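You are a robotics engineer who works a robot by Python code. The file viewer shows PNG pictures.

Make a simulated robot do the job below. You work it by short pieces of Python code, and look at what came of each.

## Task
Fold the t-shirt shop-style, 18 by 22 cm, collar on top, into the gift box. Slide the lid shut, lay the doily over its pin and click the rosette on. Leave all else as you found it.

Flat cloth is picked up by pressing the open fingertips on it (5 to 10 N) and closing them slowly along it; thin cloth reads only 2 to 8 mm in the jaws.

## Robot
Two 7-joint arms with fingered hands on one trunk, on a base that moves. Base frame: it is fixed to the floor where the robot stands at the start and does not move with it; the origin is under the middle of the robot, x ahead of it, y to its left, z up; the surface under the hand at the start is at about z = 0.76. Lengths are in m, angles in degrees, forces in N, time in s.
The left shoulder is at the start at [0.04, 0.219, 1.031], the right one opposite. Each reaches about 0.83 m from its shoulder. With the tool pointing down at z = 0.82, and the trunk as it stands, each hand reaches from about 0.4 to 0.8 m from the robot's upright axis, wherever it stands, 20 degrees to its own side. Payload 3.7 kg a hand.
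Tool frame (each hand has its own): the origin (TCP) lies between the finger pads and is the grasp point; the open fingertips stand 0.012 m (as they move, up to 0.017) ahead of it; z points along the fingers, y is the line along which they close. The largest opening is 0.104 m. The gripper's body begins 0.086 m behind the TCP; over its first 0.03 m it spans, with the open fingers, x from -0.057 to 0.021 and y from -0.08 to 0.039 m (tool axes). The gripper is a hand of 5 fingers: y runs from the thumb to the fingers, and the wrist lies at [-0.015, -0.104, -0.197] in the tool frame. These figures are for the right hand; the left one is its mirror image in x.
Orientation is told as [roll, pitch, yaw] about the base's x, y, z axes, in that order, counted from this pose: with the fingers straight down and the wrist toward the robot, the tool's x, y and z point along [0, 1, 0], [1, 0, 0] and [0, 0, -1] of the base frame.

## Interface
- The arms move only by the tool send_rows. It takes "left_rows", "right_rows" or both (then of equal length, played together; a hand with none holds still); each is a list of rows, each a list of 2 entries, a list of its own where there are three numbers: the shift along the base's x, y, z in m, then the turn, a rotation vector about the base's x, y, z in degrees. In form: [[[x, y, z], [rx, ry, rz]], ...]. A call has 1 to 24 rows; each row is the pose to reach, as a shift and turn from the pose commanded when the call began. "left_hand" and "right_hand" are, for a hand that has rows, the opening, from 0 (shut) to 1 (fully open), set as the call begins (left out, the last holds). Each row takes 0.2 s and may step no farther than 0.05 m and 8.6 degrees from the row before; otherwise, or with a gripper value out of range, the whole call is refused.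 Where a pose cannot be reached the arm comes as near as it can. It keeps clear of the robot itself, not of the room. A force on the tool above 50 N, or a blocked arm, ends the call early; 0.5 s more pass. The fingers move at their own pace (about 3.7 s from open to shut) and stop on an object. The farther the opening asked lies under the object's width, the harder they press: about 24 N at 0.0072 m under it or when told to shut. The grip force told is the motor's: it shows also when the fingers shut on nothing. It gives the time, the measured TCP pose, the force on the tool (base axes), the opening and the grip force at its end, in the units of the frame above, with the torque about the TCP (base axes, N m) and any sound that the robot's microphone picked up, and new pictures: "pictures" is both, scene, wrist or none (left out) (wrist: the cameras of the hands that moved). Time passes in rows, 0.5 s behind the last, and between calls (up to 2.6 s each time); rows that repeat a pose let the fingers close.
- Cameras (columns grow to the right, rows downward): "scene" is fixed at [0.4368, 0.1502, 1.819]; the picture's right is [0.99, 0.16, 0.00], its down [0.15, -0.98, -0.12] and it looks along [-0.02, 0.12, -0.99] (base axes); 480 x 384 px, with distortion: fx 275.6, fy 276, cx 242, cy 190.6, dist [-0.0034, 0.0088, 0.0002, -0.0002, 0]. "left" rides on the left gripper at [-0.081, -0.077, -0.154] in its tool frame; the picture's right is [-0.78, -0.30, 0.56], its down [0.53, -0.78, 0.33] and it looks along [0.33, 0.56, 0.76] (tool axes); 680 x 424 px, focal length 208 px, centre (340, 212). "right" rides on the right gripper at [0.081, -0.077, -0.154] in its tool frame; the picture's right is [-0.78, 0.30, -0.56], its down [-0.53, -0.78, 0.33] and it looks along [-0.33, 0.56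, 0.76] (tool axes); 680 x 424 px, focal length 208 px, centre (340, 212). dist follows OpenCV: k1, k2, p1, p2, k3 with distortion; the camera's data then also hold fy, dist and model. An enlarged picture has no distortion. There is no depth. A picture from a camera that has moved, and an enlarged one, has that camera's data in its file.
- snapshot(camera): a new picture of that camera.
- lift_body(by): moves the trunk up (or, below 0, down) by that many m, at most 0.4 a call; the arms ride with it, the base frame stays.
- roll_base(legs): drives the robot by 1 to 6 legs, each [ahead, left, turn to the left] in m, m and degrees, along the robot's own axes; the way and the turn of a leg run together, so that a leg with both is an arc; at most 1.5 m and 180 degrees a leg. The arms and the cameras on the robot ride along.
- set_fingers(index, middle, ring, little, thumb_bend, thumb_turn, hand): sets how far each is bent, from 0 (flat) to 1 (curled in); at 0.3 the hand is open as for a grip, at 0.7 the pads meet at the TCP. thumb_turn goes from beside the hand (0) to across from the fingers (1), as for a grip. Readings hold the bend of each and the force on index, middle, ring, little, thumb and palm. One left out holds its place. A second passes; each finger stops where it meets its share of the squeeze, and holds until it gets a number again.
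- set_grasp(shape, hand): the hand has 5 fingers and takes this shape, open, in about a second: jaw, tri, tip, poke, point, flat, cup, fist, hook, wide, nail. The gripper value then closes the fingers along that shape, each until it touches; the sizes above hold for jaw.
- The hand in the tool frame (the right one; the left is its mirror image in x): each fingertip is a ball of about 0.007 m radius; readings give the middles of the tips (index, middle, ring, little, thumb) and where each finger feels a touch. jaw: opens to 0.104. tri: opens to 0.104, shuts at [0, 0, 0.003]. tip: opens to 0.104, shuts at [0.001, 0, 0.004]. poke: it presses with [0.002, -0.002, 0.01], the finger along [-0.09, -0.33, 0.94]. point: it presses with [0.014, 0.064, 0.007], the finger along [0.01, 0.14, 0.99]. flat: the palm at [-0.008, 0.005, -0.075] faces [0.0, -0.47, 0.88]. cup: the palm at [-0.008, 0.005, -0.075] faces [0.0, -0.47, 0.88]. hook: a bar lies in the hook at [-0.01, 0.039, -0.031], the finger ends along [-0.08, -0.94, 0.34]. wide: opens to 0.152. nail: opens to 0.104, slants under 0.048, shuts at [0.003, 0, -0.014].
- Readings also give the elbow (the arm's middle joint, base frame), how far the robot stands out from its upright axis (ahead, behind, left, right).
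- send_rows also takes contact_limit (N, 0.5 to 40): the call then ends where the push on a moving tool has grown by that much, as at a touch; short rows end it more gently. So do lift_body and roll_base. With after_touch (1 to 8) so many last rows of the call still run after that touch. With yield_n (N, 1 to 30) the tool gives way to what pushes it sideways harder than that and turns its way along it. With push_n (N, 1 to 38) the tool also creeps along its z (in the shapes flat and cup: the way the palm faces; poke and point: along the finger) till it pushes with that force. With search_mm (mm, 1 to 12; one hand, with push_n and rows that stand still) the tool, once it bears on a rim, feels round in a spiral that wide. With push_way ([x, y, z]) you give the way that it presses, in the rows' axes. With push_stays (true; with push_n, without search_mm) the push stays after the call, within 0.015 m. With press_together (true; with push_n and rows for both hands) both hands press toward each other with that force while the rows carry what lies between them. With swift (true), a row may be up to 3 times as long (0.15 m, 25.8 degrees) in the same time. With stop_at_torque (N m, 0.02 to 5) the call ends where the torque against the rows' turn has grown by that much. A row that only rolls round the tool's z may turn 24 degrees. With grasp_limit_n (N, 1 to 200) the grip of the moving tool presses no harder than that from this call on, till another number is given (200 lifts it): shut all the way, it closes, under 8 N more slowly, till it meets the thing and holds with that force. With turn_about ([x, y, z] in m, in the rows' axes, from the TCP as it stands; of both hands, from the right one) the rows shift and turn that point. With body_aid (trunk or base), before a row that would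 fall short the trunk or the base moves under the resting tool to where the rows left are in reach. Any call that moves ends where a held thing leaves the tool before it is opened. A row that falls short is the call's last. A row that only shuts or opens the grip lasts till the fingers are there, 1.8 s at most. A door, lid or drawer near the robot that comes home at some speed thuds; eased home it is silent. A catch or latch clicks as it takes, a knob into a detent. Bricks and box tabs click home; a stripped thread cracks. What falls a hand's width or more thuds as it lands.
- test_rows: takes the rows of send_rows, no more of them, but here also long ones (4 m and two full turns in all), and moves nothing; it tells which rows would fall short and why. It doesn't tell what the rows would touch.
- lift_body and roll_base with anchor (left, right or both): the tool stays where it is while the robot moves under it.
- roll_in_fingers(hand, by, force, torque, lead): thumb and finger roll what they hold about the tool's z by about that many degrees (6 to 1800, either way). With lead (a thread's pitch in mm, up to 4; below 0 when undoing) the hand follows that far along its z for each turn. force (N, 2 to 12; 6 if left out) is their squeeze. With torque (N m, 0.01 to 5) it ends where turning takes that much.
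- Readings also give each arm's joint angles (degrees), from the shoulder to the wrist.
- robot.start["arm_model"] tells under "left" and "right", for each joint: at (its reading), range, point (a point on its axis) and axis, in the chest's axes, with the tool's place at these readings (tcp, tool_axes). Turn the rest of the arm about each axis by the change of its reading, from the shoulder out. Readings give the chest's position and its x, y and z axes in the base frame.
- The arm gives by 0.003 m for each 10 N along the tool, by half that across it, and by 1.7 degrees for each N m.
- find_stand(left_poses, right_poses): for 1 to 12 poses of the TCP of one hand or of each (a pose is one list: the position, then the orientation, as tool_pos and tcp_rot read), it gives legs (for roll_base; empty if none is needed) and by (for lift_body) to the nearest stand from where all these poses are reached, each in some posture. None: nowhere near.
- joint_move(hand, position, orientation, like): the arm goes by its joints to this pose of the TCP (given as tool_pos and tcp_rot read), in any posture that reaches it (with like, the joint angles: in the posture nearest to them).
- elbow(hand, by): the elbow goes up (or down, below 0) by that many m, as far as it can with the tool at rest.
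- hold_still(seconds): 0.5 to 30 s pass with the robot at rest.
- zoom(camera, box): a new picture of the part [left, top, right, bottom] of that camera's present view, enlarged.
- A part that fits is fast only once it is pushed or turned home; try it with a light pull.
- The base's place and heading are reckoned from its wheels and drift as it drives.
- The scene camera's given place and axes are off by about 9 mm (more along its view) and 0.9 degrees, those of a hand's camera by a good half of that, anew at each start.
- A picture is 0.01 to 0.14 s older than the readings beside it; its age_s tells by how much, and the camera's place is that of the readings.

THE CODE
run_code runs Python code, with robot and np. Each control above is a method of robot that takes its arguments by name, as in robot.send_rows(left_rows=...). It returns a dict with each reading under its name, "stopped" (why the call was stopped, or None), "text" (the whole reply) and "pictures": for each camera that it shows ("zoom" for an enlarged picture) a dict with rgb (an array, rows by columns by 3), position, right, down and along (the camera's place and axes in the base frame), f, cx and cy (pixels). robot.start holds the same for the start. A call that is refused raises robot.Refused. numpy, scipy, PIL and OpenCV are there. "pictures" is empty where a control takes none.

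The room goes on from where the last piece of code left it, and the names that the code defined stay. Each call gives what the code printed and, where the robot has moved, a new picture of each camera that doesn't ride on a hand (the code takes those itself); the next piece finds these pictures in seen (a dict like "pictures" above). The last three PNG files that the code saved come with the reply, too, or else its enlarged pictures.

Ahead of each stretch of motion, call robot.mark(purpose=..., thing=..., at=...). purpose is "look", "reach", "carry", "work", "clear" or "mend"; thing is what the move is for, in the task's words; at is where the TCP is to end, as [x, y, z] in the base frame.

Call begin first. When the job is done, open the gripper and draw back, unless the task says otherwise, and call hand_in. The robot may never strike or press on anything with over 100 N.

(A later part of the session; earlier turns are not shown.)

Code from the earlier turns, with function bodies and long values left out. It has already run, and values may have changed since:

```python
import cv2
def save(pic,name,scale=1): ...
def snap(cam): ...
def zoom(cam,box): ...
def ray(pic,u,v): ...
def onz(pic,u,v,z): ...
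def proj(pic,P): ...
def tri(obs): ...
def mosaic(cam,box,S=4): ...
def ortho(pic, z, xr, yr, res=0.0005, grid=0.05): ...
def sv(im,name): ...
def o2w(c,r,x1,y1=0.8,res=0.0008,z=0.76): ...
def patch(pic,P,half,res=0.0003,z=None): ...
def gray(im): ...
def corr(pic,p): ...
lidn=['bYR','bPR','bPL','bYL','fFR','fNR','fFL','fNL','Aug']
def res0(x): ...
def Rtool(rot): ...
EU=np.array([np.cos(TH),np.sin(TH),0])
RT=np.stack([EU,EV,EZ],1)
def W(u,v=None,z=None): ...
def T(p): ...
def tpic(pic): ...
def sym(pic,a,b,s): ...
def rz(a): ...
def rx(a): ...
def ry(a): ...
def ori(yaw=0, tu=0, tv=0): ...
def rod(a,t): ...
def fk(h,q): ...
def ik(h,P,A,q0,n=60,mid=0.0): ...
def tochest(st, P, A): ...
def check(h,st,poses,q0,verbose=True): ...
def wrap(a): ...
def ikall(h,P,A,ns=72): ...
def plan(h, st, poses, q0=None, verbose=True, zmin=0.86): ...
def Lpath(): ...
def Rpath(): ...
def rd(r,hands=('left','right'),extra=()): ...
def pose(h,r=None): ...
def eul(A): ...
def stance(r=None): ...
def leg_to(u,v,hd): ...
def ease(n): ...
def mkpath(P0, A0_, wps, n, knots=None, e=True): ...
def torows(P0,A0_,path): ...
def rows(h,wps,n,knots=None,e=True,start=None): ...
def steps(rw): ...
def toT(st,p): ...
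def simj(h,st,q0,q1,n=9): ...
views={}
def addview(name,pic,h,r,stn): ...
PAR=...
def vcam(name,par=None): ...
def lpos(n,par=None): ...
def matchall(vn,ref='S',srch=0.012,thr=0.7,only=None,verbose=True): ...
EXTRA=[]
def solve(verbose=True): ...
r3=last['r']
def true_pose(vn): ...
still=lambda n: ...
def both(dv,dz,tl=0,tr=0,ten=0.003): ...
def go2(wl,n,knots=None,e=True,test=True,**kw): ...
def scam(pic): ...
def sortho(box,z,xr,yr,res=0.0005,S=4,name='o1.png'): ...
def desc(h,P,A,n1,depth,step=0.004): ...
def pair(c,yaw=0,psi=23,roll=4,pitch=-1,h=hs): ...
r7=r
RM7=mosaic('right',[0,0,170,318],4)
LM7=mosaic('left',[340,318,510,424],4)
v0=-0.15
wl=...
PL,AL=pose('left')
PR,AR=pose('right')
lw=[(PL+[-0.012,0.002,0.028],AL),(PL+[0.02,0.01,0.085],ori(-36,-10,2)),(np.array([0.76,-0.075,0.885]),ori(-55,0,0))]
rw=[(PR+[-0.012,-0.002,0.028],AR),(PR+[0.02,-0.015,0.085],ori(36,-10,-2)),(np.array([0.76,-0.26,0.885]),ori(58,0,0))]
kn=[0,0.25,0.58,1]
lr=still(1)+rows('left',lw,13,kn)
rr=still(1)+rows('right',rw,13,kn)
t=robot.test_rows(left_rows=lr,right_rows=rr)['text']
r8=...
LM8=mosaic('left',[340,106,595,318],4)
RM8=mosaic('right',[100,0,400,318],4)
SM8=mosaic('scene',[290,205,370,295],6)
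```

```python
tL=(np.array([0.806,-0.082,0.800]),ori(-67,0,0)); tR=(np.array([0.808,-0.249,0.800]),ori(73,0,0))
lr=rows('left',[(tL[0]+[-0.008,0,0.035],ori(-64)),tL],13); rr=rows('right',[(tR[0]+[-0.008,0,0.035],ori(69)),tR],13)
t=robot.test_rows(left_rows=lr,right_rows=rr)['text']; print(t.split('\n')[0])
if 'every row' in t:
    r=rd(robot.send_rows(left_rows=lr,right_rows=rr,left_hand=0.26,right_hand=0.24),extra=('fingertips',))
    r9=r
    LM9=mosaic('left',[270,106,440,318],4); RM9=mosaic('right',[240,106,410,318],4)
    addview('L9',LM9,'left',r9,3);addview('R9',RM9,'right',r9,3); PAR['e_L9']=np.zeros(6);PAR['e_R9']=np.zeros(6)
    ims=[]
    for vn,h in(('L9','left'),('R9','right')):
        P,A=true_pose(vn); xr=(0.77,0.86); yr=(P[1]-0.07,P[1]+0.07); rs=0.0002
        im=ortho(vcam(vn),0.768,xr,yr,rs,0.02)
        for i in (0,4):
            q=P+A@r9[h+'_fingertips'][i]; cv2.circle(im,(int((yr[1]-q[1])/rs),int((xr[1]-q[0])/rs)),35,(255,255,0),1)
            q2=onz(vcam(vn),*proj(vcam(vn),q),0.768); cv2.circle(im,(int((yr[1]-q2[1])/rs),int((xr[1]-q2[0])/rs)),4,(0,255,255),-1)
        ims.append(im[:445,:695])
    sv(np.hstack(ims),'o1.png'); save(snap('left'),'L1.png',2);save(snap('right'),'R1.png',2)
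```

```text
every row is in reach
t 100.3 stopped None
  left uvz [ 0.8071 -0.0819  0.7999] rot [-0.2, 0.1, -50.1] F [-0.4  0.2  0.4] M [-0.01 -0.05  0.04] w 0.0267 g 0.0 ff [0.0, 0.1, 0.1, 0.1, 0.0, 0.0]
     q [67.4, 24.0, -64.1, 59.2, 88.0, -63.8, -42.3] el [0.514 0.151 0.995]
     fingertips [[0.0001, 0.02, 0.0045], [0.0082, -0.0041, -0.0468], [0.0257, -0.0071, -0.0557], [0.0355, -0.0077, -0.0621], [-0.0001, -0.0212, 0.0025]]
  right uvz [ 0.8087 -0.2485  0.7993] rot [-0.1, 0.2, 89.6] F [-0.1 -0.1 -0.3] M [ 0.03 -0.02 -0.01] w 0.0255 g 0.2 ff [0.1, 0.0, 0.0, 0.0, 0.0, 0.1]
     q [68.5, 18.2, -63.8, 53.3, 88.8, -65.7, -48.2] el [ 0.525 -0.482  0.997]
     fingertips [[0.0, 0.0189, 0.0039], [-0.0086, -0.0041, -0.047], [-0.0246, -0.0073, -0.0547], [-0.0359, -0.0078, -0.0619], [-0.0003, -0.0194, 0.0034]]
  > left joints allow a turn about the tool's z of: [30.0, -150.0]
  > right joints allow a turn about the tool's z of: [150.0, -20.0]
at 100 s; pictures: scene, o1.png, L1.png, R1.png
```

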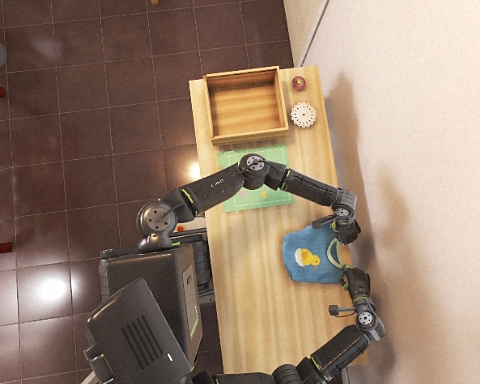

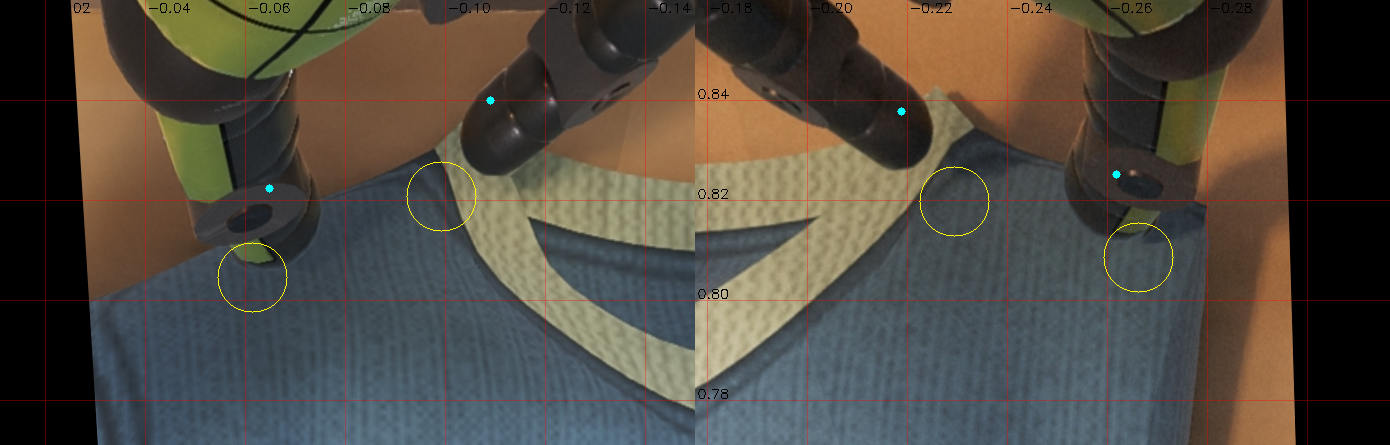

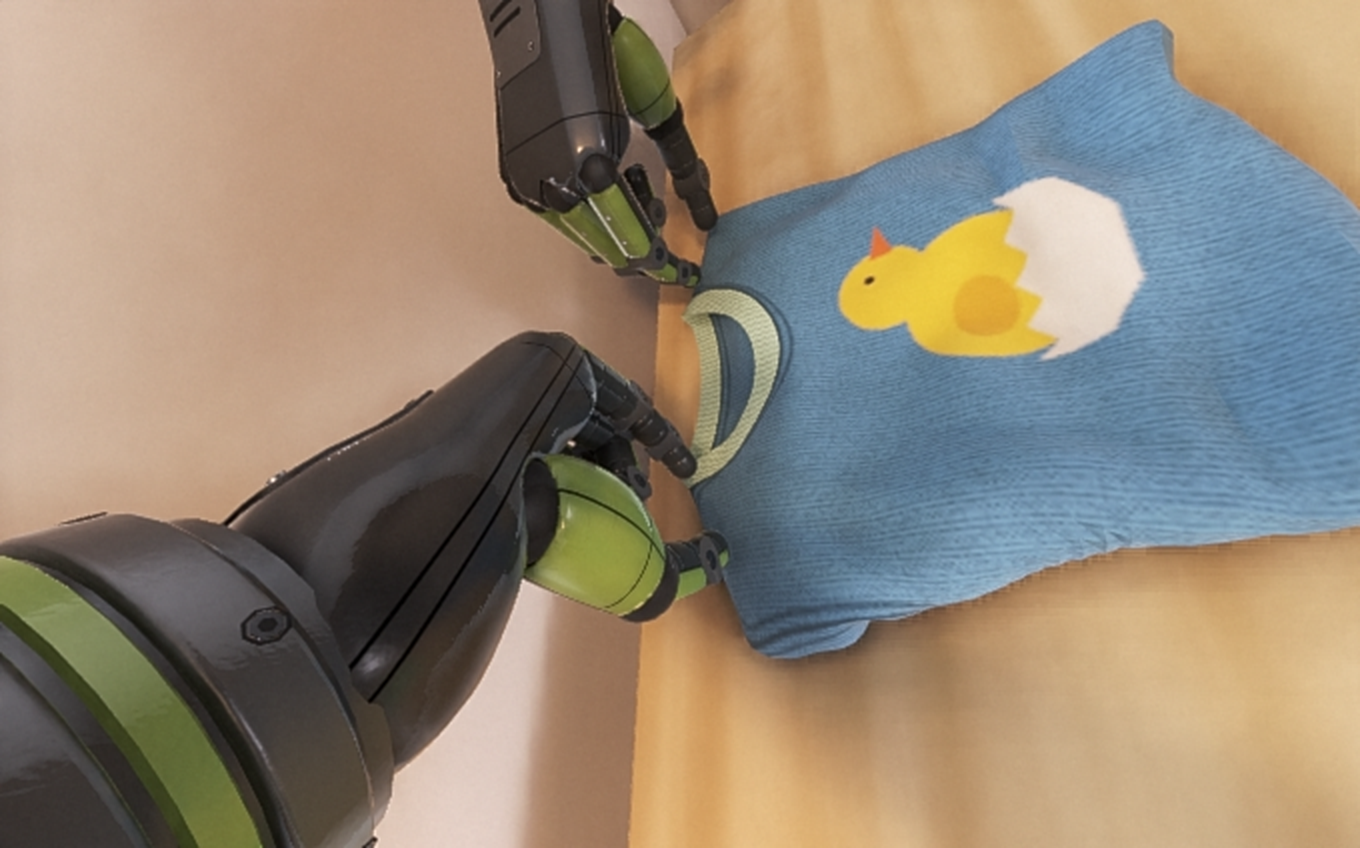

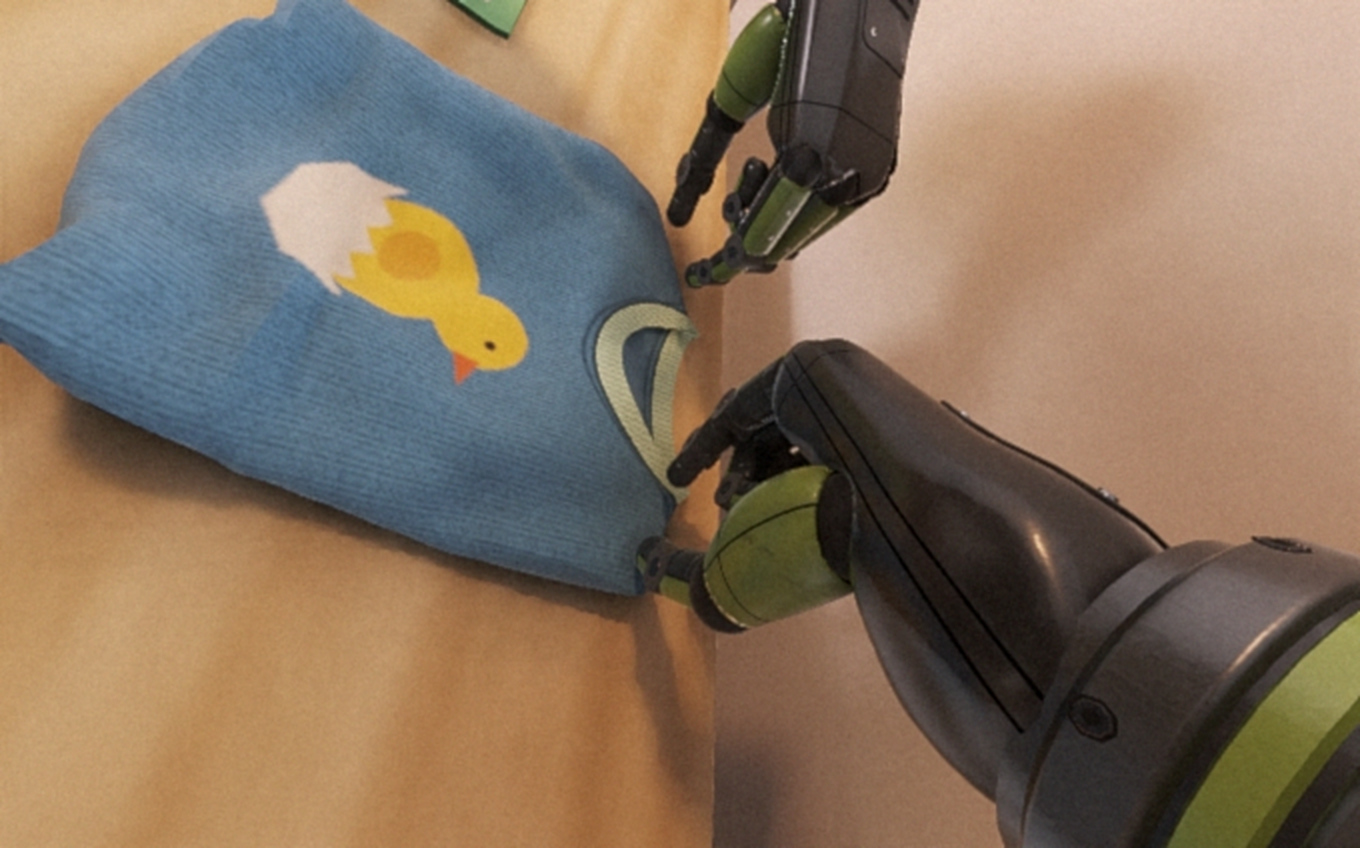

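```python
def tipcrop(vn,r,h,i,half=60,sc=2.5,cam=None):
    cam=cam or vcam(vn); P,A=true_pose(vn); q=P+A@r[h+'_fingertips'][i]; uv=proj(cam,q); rad=cam['f']*0.007/((q-cam['position'])@cam['along'])
    M=np.array([[sc,0,half*sc-sc*uv[0]],[0,sc,half*sc-sc*uv[1]]]); im=cv2.warpAffine(cam['rgb'],M,(int(2*half*sc),int(2*half*sc)),flags=cv2.INTER_CUBIC)
    im=np.clip((im/255.)**0.6*255,0,255).astype(np.uint8)
    cv2.circle(im,(int(half*sc),int(half*sc)),int(rad*sc),(255,255,0),1); cv2.drawMarker(im,(int(half*sc),int(half*sc)),(255,255,0),0,10)
    return im,uv
TIPV=[('L0',robot.start,'left',0),('L3',r3,'left',0),('L3',r3,'left',1),('L9',r9,'left',0),('L9',r9,'left',4),
      ('R0',robot.start,'right',0),('R3',r3,'right',0),('R3',r3,'right',1),('R9',r9,'right',0),('R9',r9,'right',4)]
cr=[tipcrop(*t,half=70,sc=2) for t in TIPV]
sv(np.vstack([np.hstack([c[0] for c in cr[:5]]),np.hstack([c[0] for c in cr[5:]])]),'o1.png')
```

```text
at 100 s; pictures: o1.png
```

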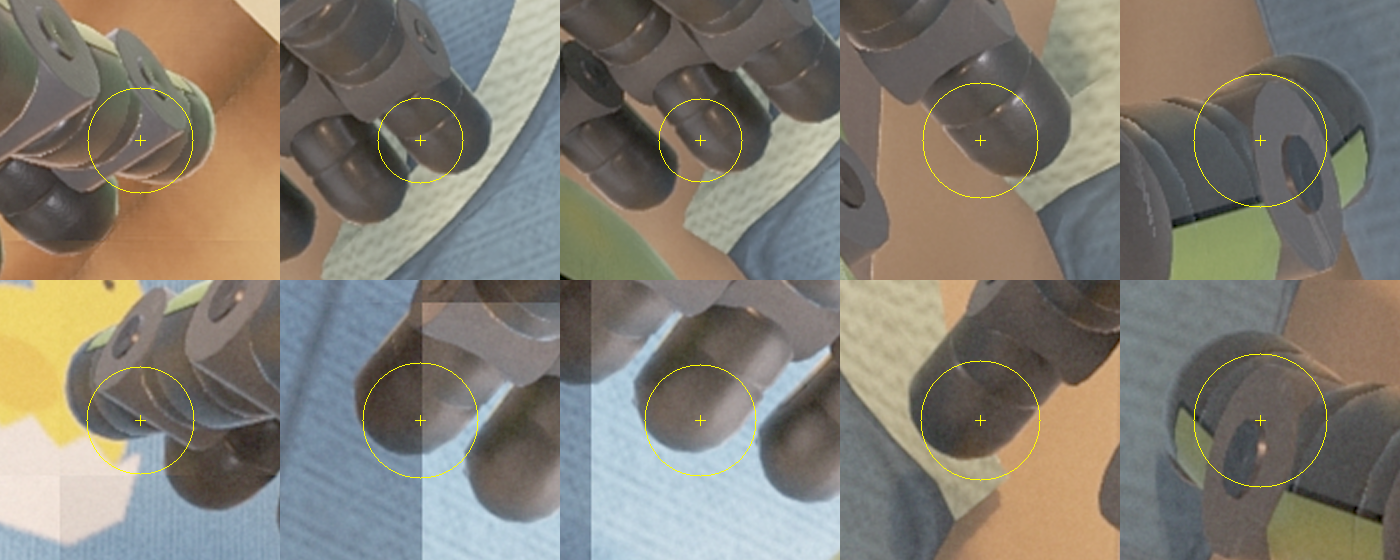

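```python
offs=[(23,-10),(31,-8),(31,-10),(37,-15),(45,-18),(-24,-30),(-9,-21),(-11,-22),(-17,-16),(-20,-23)]
TIPO=[]
for (vn,r_,h,i),c,o in zip(TIPV,cr,offs):
    P,A=views[vn]['pose']; TIPO.append((vn,h,P+A@r_[h+'_fingertips'][i],c[1]+np.array(o)/2))
def tipres(par):
    out=[]
    for vn,h,q,uv in TIPO:
        P,A=views[vn]['pose']; he=par[h]; cam=corr(views[vn]['pic'],np.r_[A@he[:3],A@he[3:]]); out+=list((proj(cam,q)-uv)/3.5)
    return out
EXTRA.append(tipres)
solve(False); print({k:np.round(PAR[k]*1000,1) for k in PAR if not k.startswith('p_')}); print(np.round(tipres(PAR),1))
def footprints(vns,r_,z,xr,tips=(0,4),rs=0.0002,hw=0.07):
    ims=[]
    for vn,h in vns:
        P,A=true_pose(vn); yr=(P[1]-hw,P[1]+hw)
        im=ortho(vcam(vn),z,xr,yr,rs,0.02)
        for i in tips:
            q=P+A@r_[h+'_fingertips'][i]; cv2.circle(im,(int((yr[1]-q[1])/rs),int((xr[1]-q[0])/rs)),int(0.007/rs),(255,255,0),1)
        ims.append(im[:int((xr[1]-xr[0])/rs)-2,:int(2*hw/rs)-2]); print(vn,P)
    sv(np.hstack(ims),'o1.png')
footprints((('L9','left'),('R9','right')),r9,0.768,(0.77,0.86))
```

```text
{'S': array([  0.8,  -4.9,  24.5, -15.8,  -7. ,   1.4]), 'left': array([ 6. ,  2.8,  0.1, -1.7,  3.7,  6.6]), 'right': array([-3.6,  4.6,  2.3, -3.7, -0.6, -2. ]), 'zl': array([767.2]), 'zs': array([765.5]), 'e_L0': array([-2.1,  0.5,  0.4,  1.6,  1.7, -0.2]), 'e_R0': array([ 1.6, -0.2,  1.5, -1.2, -2.7, -1.3]), 'e_L1': array([-0.5,  2.8, -0.2,  2.3,  1.1,  7.2]), 'd1': array([ -1.8,  -0.7, -10.6]), 'e_R1': array([ 5.1,  1.7,  1.8,  0.6, -2.5,  2.2]), 'e_L2': array([-0.3, -2.1, -0.7, -0.1,  0.4, -6.9]), 'e_R2': array([ 0.3,  1.3,  0.1, -1.3,  0.1, -0.2]), 'e_L3': array([-1.3, -3.9,  0.1, -1.2,  0.1, -1.3]), 'e_R3': array([-0.7,  1.5, -0.8, -1. ,  0.8,  1.3]), 'e_R4': array([ 0.7,  0.9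,  0.3, -0.4,  1.8, -0.7]), 'e_L4': array([-1.6, -3.9, -1.1, -1.3,  0.5,  0.5]), 'd2': array([ 0.5,  7.1, -1.7]), 'e_L6': array([-0.3, -0.9, -0.4, -0. , -1. , -1.1]), 'e_R6': array([ 0.4,  1.3,  0.3,  0.9, -0.7,  0.2]), 'd3': array([ 6. ,  1.1, -2.5]), 'e_R7': array([ 0.4,  1.5, -2. , -3.5, -1. , -0.8]), 'e_L7': array([ 0.7, -1.3, -0.4, -1.5, -0.9,  0.1]), 'e_L8': array([ 0., -0., -0.,  0., -0.,  0.]), 'e_R8': array([-0.7, -0.1, -0.2, -0.2,  0.2,  0.7]), 'e_L9': array([0., 0., 0., 0., 0., 0.]), 'e_R9': array([0., 0., 0., 0., 0., 0.])}
[ 1.2 -0.1 -0.8 -0.1 -0.9  0.2 -0.4  0.4 -0.7  0.5  1.3  2.1 -0.9  0.5 -0.6  0.7  0.2 -0.4  0.6  0. ]
L9 [ 0.8133 -0.0823  0.7999]
R9 [ 0.8145 -0.2489  0.7993]
at 100 s; pictures: o1.png
```

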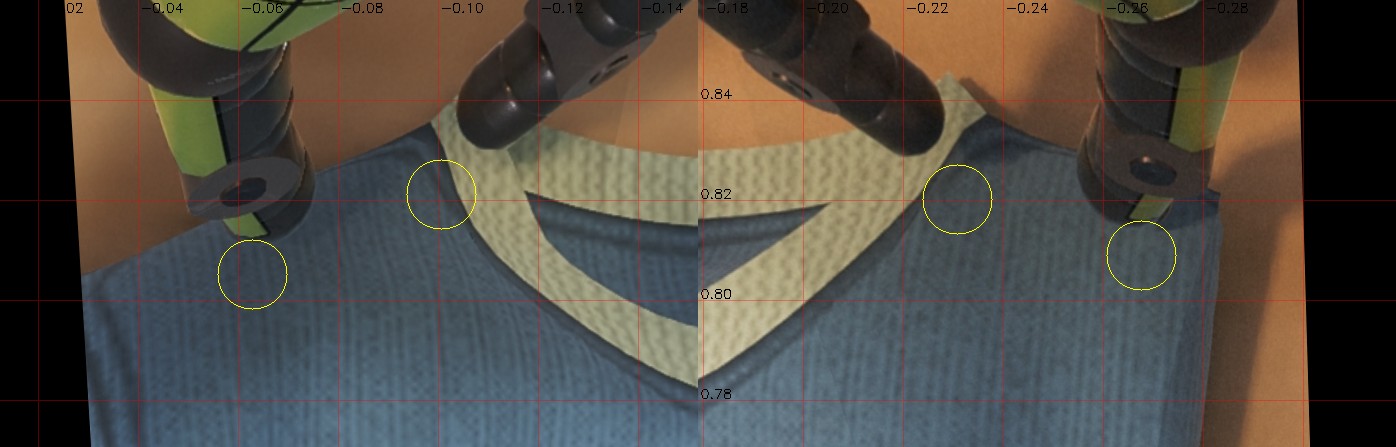

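```python
PL,AL=pose('left');PR,AR=pose('right')
lr=desc('left',PL+[0.003,0.006,-0.010],AL,2,0.02); rr=desc('right',PR+[0.003,-0.004,-0.010],AR,2,0.02)
r=rd(robot.send_rows(left_rows=lr,right_rows=rr,contact_limit=2.5))
r=rd(robot.send_rows(left_rows=still(4),right_rows=still(4),push_n=6))
a=zoom('left',[300,200,420,320]); save(a,'za.png',1.5)
b=zoom('right',[260,200,380,320]); save(b,'zb.png',1.5)
```

```text
t 102.3 stopped stopped in row 7 (right hand): the force on the tool changed by as much as was asked; the commanded pose now lies on the row's line, as far along as the tool got
  left uvz [ 0.8096 -0.075   0.7761] rot [-0.2, 0.1, -50.1] F [-0.2  0.1  0.2] M [ 0.01 -0.02  0.02] w 0.0267 g 0.0 ff [0.0, 0.0, 0.0, 0.0, 0.0, 0.0]
     q [66.0, 23.4, -65.0, 55.7, 89.4, -61.7, -46.1] el [0.513 0.147 0.988]
  right uvz [ 0.812  -0.2523  0.7773] rot [-0.2, 0.2, 89.6] F [-0.2 -0.4  1.9] M [ 0.01 -0.06 -0.02] w 0.0237 g 0.1 ff [0.1, 0.0, 0.0, 0.0, 0.1, 0.1]
     q [66.8, 16.9, -63.2, 49.5, 88.7, -64.4, -51.8] el [ 0.524 -0.476  0.989]
  > left joints allow a turn about the tool's z of: [20.0, -150.0]
  > right joints allow a turn about the tool's z of: [150.0, -20.0]
  > stopped in row 7 (right hand): the force on the tool changed by as much as was asked; the commanded pose now lies on the row's line, as far along as the tool got
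t 103.7 stopped None
  left uvz [ 0.8096 -0.0759  0.772 ] rot [-0.1, -0.2, -50.2] F [-0.8  0.1  5.2] M [-0.02 -0.04  0.02] w 0.0267 g 0.0 ff [0.0, 0.0, 0.1, 0.1, 0.0, 0.1]
     q [65.5, 22.9, -64.8, 54.9, 89.4, -61.2, -47.0] el [0.513 0.145 0.986]
  right uvz [ 0.812  -0.2516  0.7766] rot [-0.3, -0.1, 90.1] F [ 0.1 -0.7  4.7] M [ 0.08 -0.05 -0.01] w 0.0276 g 2.4 ff [0.0, 0.1, 0.0, 0.0, 0.0, 0.0]
     q [66.8, 16.5, -63.0, 48.6, 89.0, -64.5, -53.0] el [ 0.525 -0.474  0.989]
  > left joints allow a turn about the tool's z of: [20.0, -150.0]
  > right joints allow a turn about the tool's z of: [150.0, -20.0]
at 104 s; pictures: scene, za.png, zb.png
```

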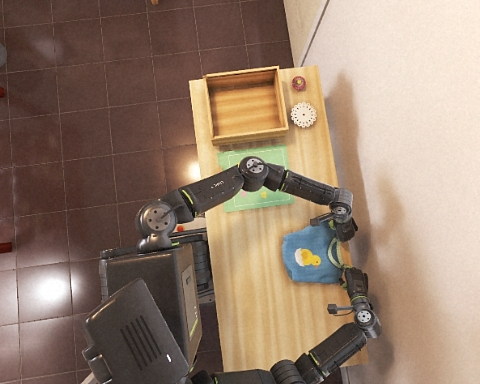

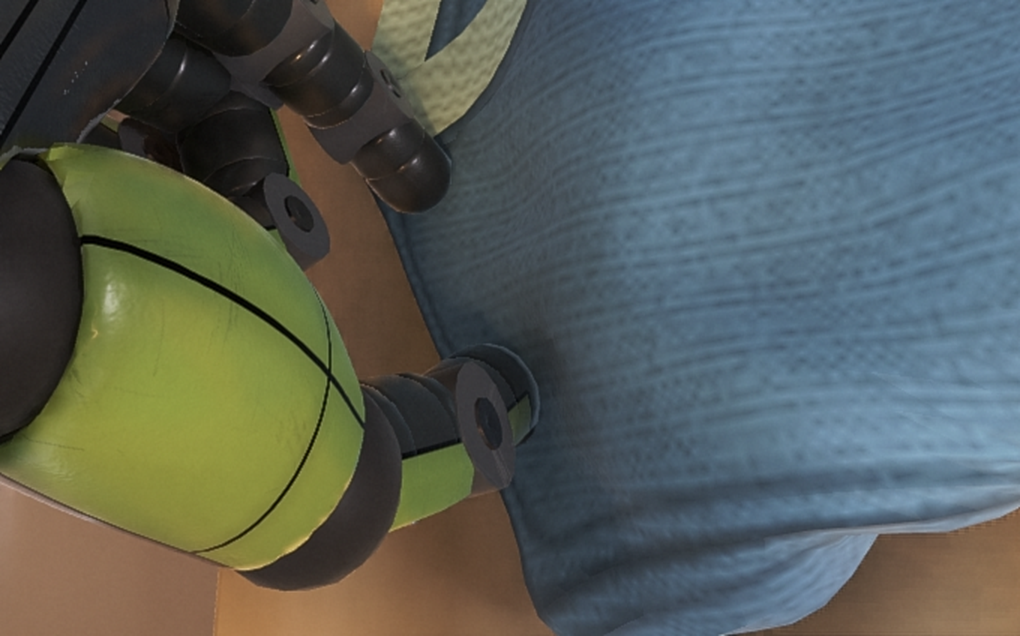

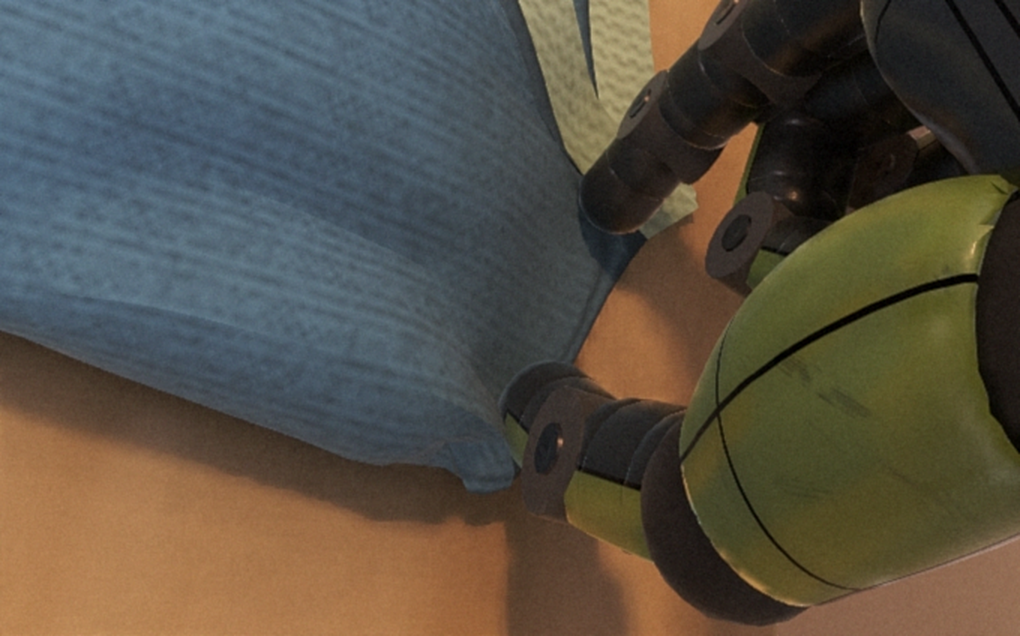

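```python
PL,AL=pose('left');PR,AR=pose('right')
n=5
lr=[[(RT@AL[:,1]*[1,1,0]*0.011*(i+1)/n).tolist(),[0,0,0]] for i in range(n)]
rr=[[(RT@AR[:,1]*[1,1,0]*0.011*(i+1)/n).tolist(),(EU*1.0*min(1,(i+1)/2)).tolist()] for i in range(n)]
r=rd(robot.send_rows(left_rows=lr+[lr[-1]]*3,right_rows=rr+[rr[-1]]*3,left_hand=0,right_hand=0,push_n=6))
a=zoom('left',[300,200,420,320]); save(a,'za.png',1.5)
b=zoom('right',[260,200,380,320]); save(b,'zb.png',1.5)
c=zoom('scene',[270,205,370,295]); save(c,'zc.png',2)
```

```text
t 105.8 stopped None
  left uvz [ 0.8135 -0.0862  0.7724] rot [-0.1, 0.0, -50.2] F [0.2 0.4 4.8] M [-0.01 -0.04  0.02] w 0.0 g 24.0 ff [0.0, 0.0, 0.1, 0.0, 0.1, 0.0]
     q [66.1, 21.0, -64.9, 52.9, 89.0, -61.1, -47.0] el [0.518 0.134 0.987]
  right uvz [ 0.8148 -0.2421  0.7751] rot [-0.1, -0.9, 90.1] F [-1.3 -1.6  6.7] M [-0.04 -0.01 -0.03] w 0.0053 g 23.9 ff [0.0, 0.0, 0.0, 0.1, 0.0, 0.0]
     q [66.8, 14.8, -62.5, 46.5, 89.3, -63.9, -54.0] el [ 0.526 -0.465  0.988]
  > left joints allow a turn about the tool's z of: [20.0, -150.0]
  > right joints allow a turn about the tool's z of: [150.0, -10.0]
at 106 s; pictures: scene, za.png, zb.png, zc.png
```

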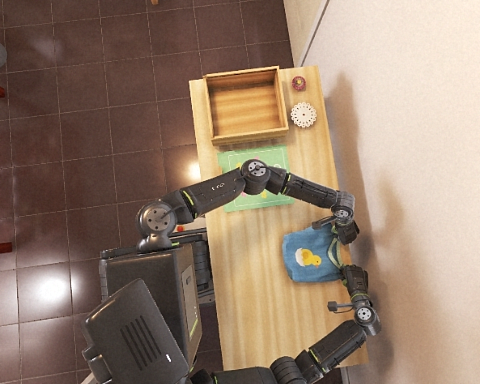

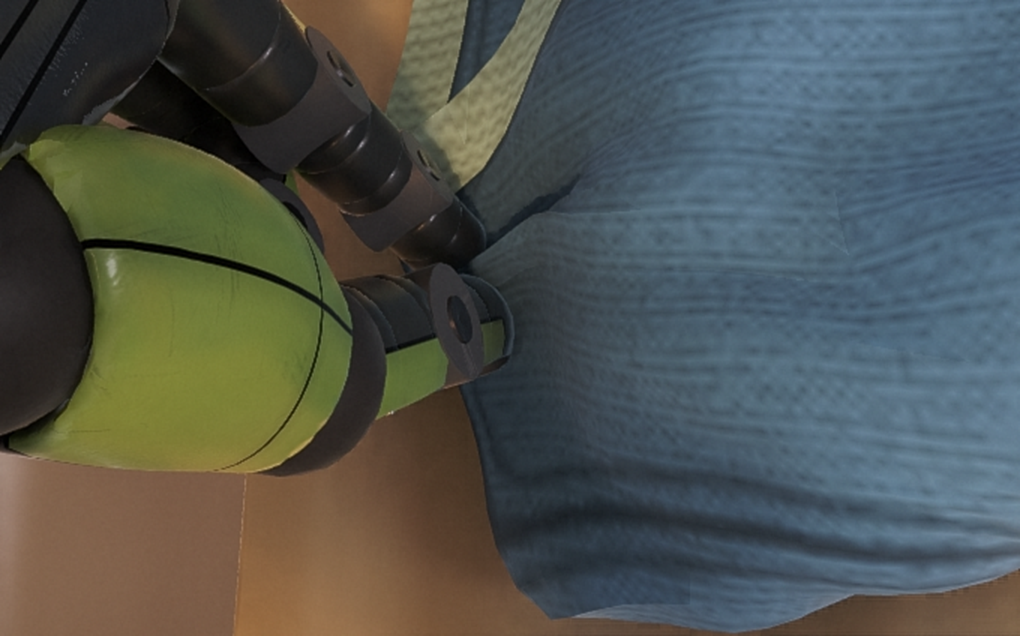

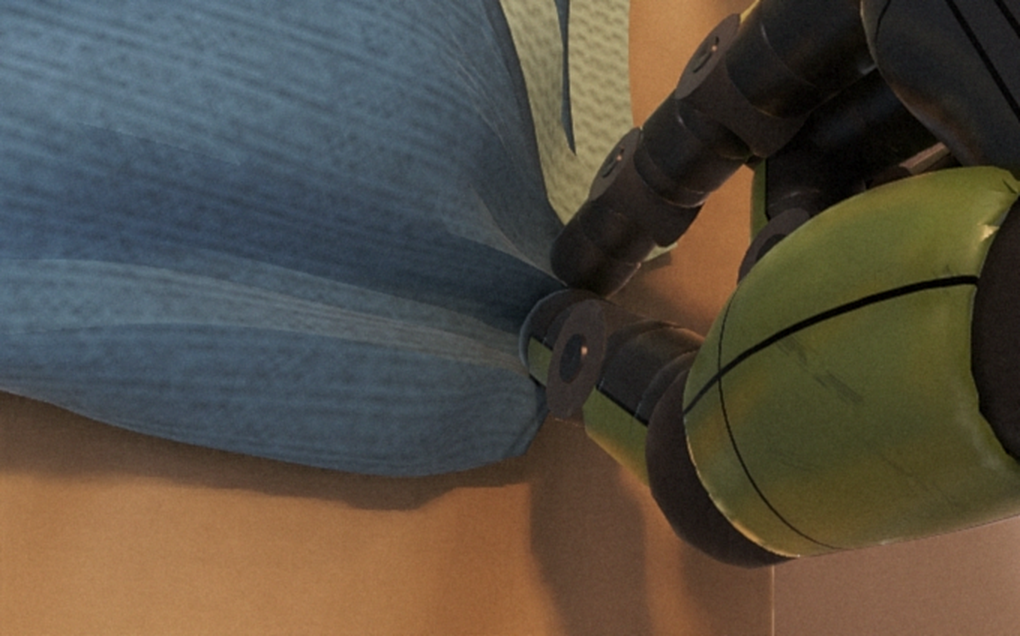

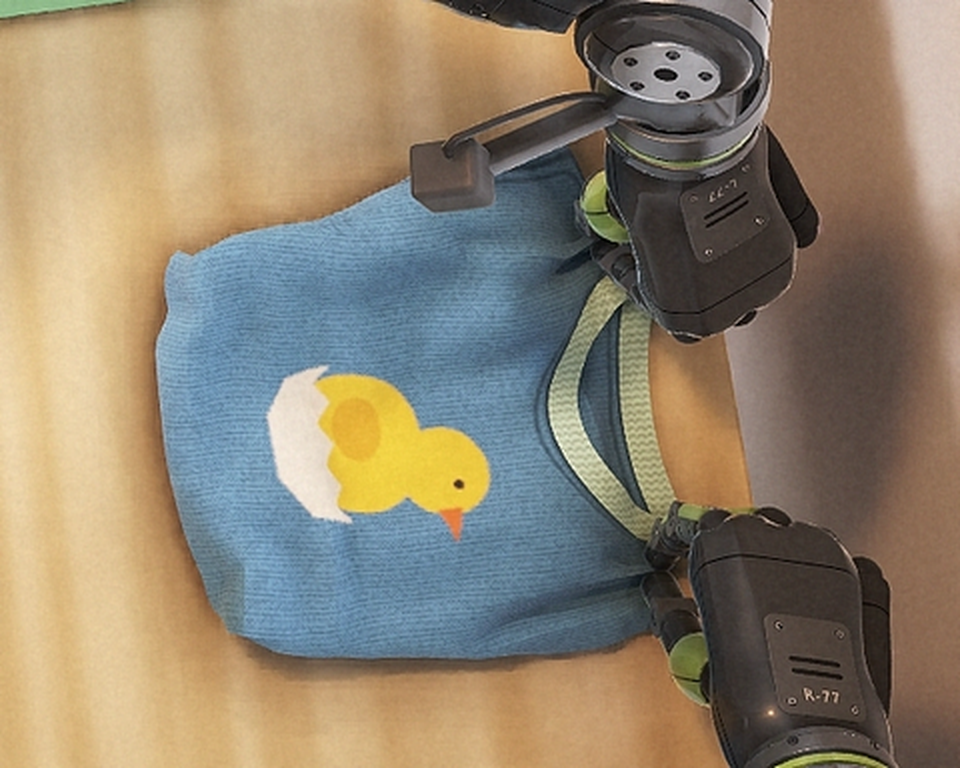

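```python
PL2,AL2=pose('left');PR2,AR2=pose('right')
wl=[((PL2+[-0.002,-0.003,0.012],AL2),(PR2+[-0.002,0.003,0.012],AR2)),((PL2+[-0.018,-0.005,0.058],AL2),(PR2+[-0.018,0.005,0.056],AR2))]
r=go2(wl,7,knots=[0,0.35,1])
save(snap('left'),'L1.png',2);save(snap('right'),'R1.png',2)
c=zoom('scene',[270,205,370,295]); save(c,'zc.png',2)
```

```text
(np.float64(0.013), np.float64(0.0)) (np.float64(0.012), np.float64(0.0))
t 107.7 stopped None
  left uvz [ 0.7952 -0.0907  0.8272] rot [-0.2, 0.0, -50.1] F [-0.2 -0.4  0.5] M [ 0.09 -0.03  0.03] w 0.0 g 23.8 ff [0.0, 0.0, 0.1, 0.1, 0.0, 0.0]
     q [68.8, 25.8, -64.3, 65.5, 87.2, -65.2, -36.6] el [0.514 0.16  1.004]
  right uvz [ 0.7969 -0.2371  0.8277] rot [0.4, -0.9, 89.6] F [-0.2 -0.2 -0.5] M [ 0.04 -0.02 -0.01] w 0.003 g 24.4 ff [0.0, 0.0, 0.0, 0.0, 0.0, 0.0]
     q [68.9, 19.7, -62.0, 59.9, 87.4, -67.6, -42.7] el [ 0.523 -0.491  1.001]
  > left joints allow a turn about the tool's z of: [40.0, -160.0]
  > right joints allow a turn about the tool's z of: [160.0, -30.0]
at 108 s; pictures: scene, L1.png, R1.png, zc.png
```

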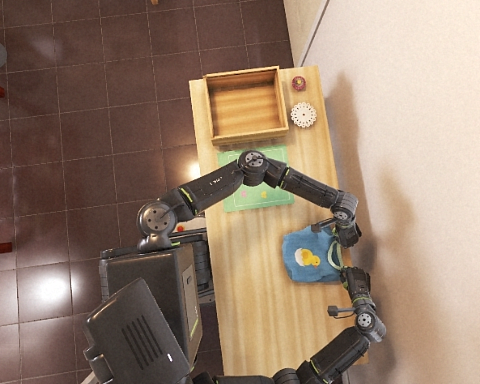

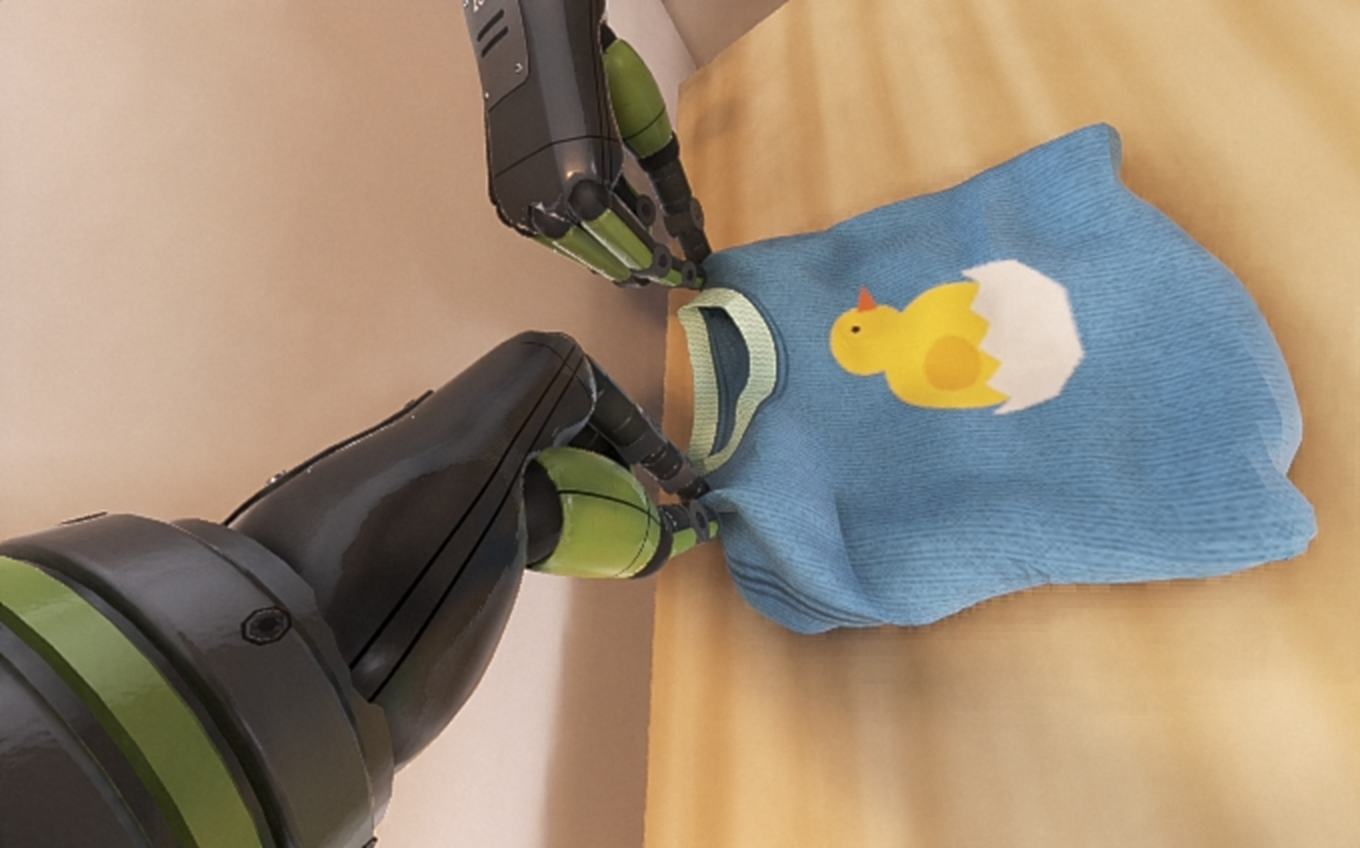

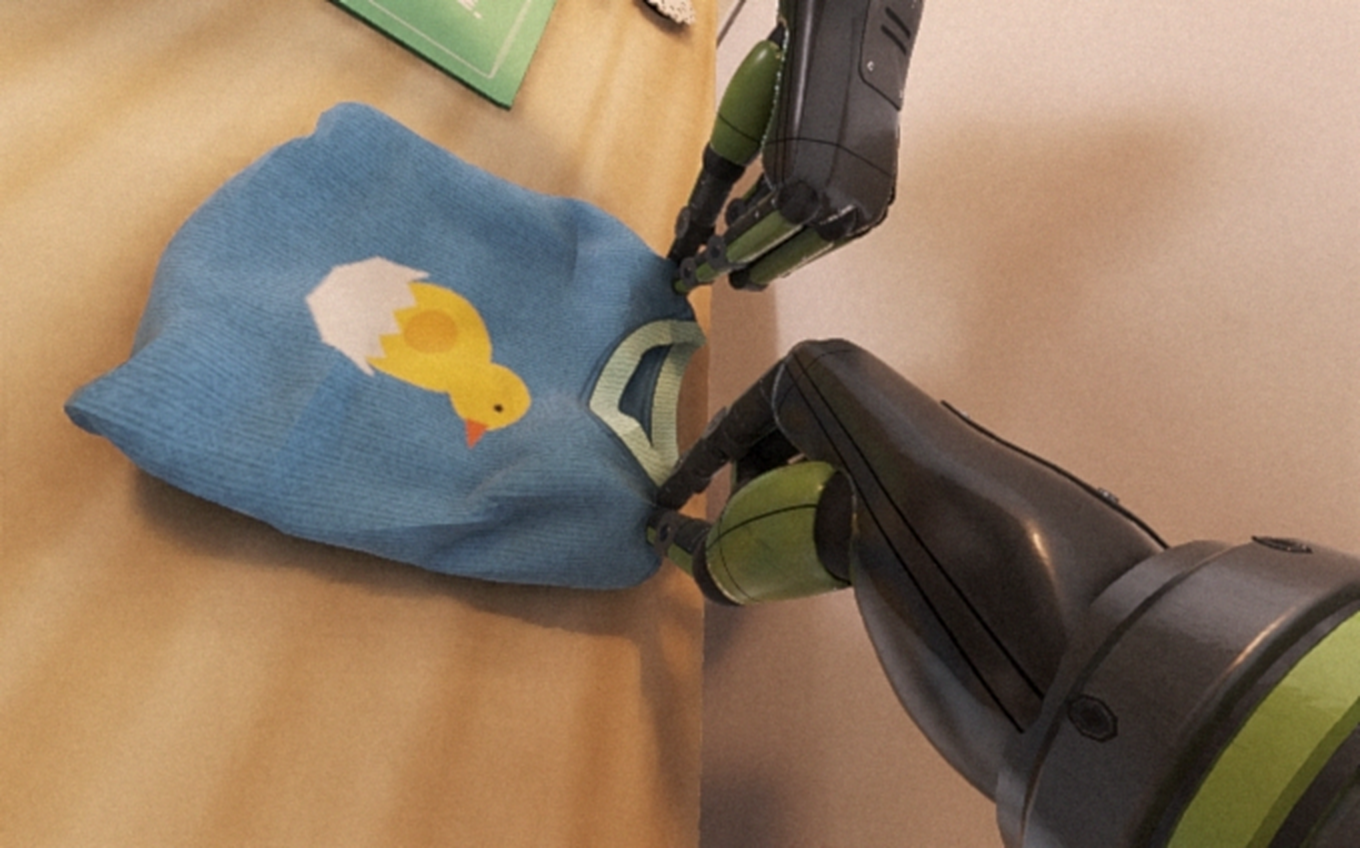

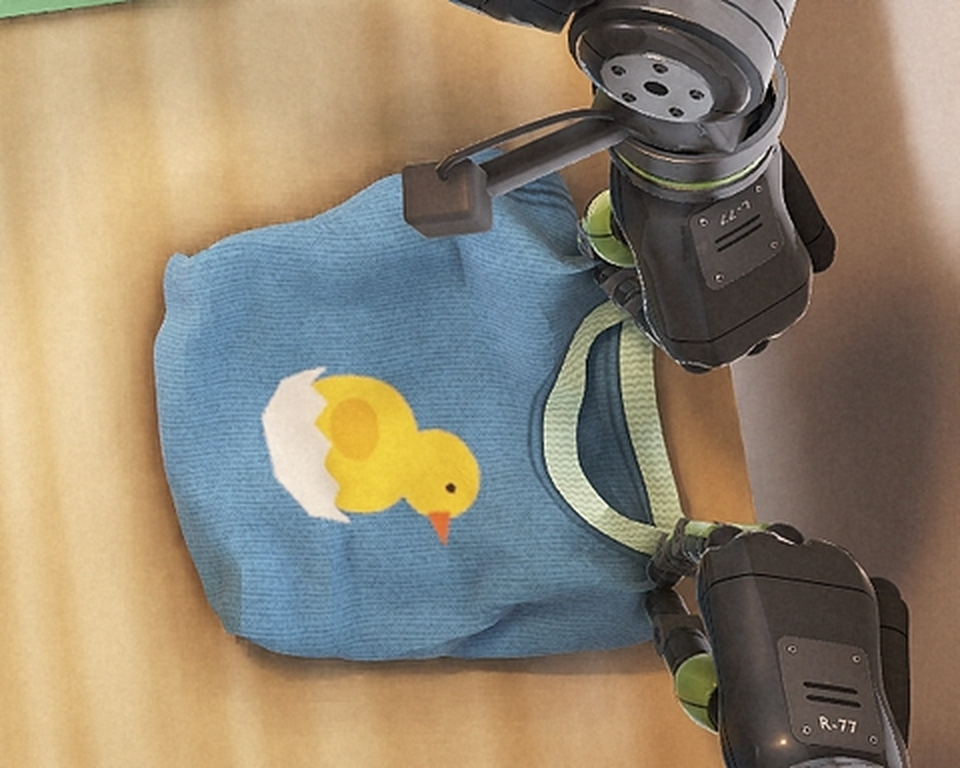

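```python
hs2=0.0745; vc=-0.163
def pair2(u,z,psi=75,pitch=0,roll=0,h=None,v=None): return pair((u,vc if v is None else v,z),0,psi,roll,pitch,hs2 if h is None else h)
r=go2([pair2(0.755,0.895,72),pair2(0.69,0.955,74),pair2(0.605,0.978,76)],16)
save(snap('left'),'L1.png',2);save(snap('right'),'R1.png',2)
c=zoom('scene',[240,200,370,310]); save(c,'zc.png',2.5)
```

```text
(np.float64(0.021), np.float64(1.0)) (np.float64(0.021), np.float64(0.6))
t 111.6 stopped None
  left uvz [ 0.6053 -0.0883  0.9778] rot [0.2, 0.1, -59.2] F [0.  0.1 0.1] M [ 0.01 -0.    0.01] w 0.0 g 24.2 ff [0.1, 0.0, 0.1, 0.0, 0.1, 0.1]
     q [77.0, 45.9, -58.6, 114.7, 96.5, -77.2, -9.2] el [0.466 0.254 1.059]
  right uvz [ 0.6046 -0.2376  0.9781] rot [0.1, 0.1, 93.2] F [ 0.   0.  -0.5] M [ 0.03 -0.01  0.01] w 0.003 g 23.6 ff [0.1, 0.0, 0.1, 0.0, 0.0, 0.0]
     q [76.1, 38.8, -57.5, 113.5, 92.1, -79.0, -4.5] el [ 0.49  -0.586  1.049]
  > left joints allow a turn about the tool's z of: [160.0, -200.0]
  > right joints allow a turn about the tool's z of: [200.0, -170.0]
at 112 s; pictures: scene, L1.png, R1.png, zc.png
```

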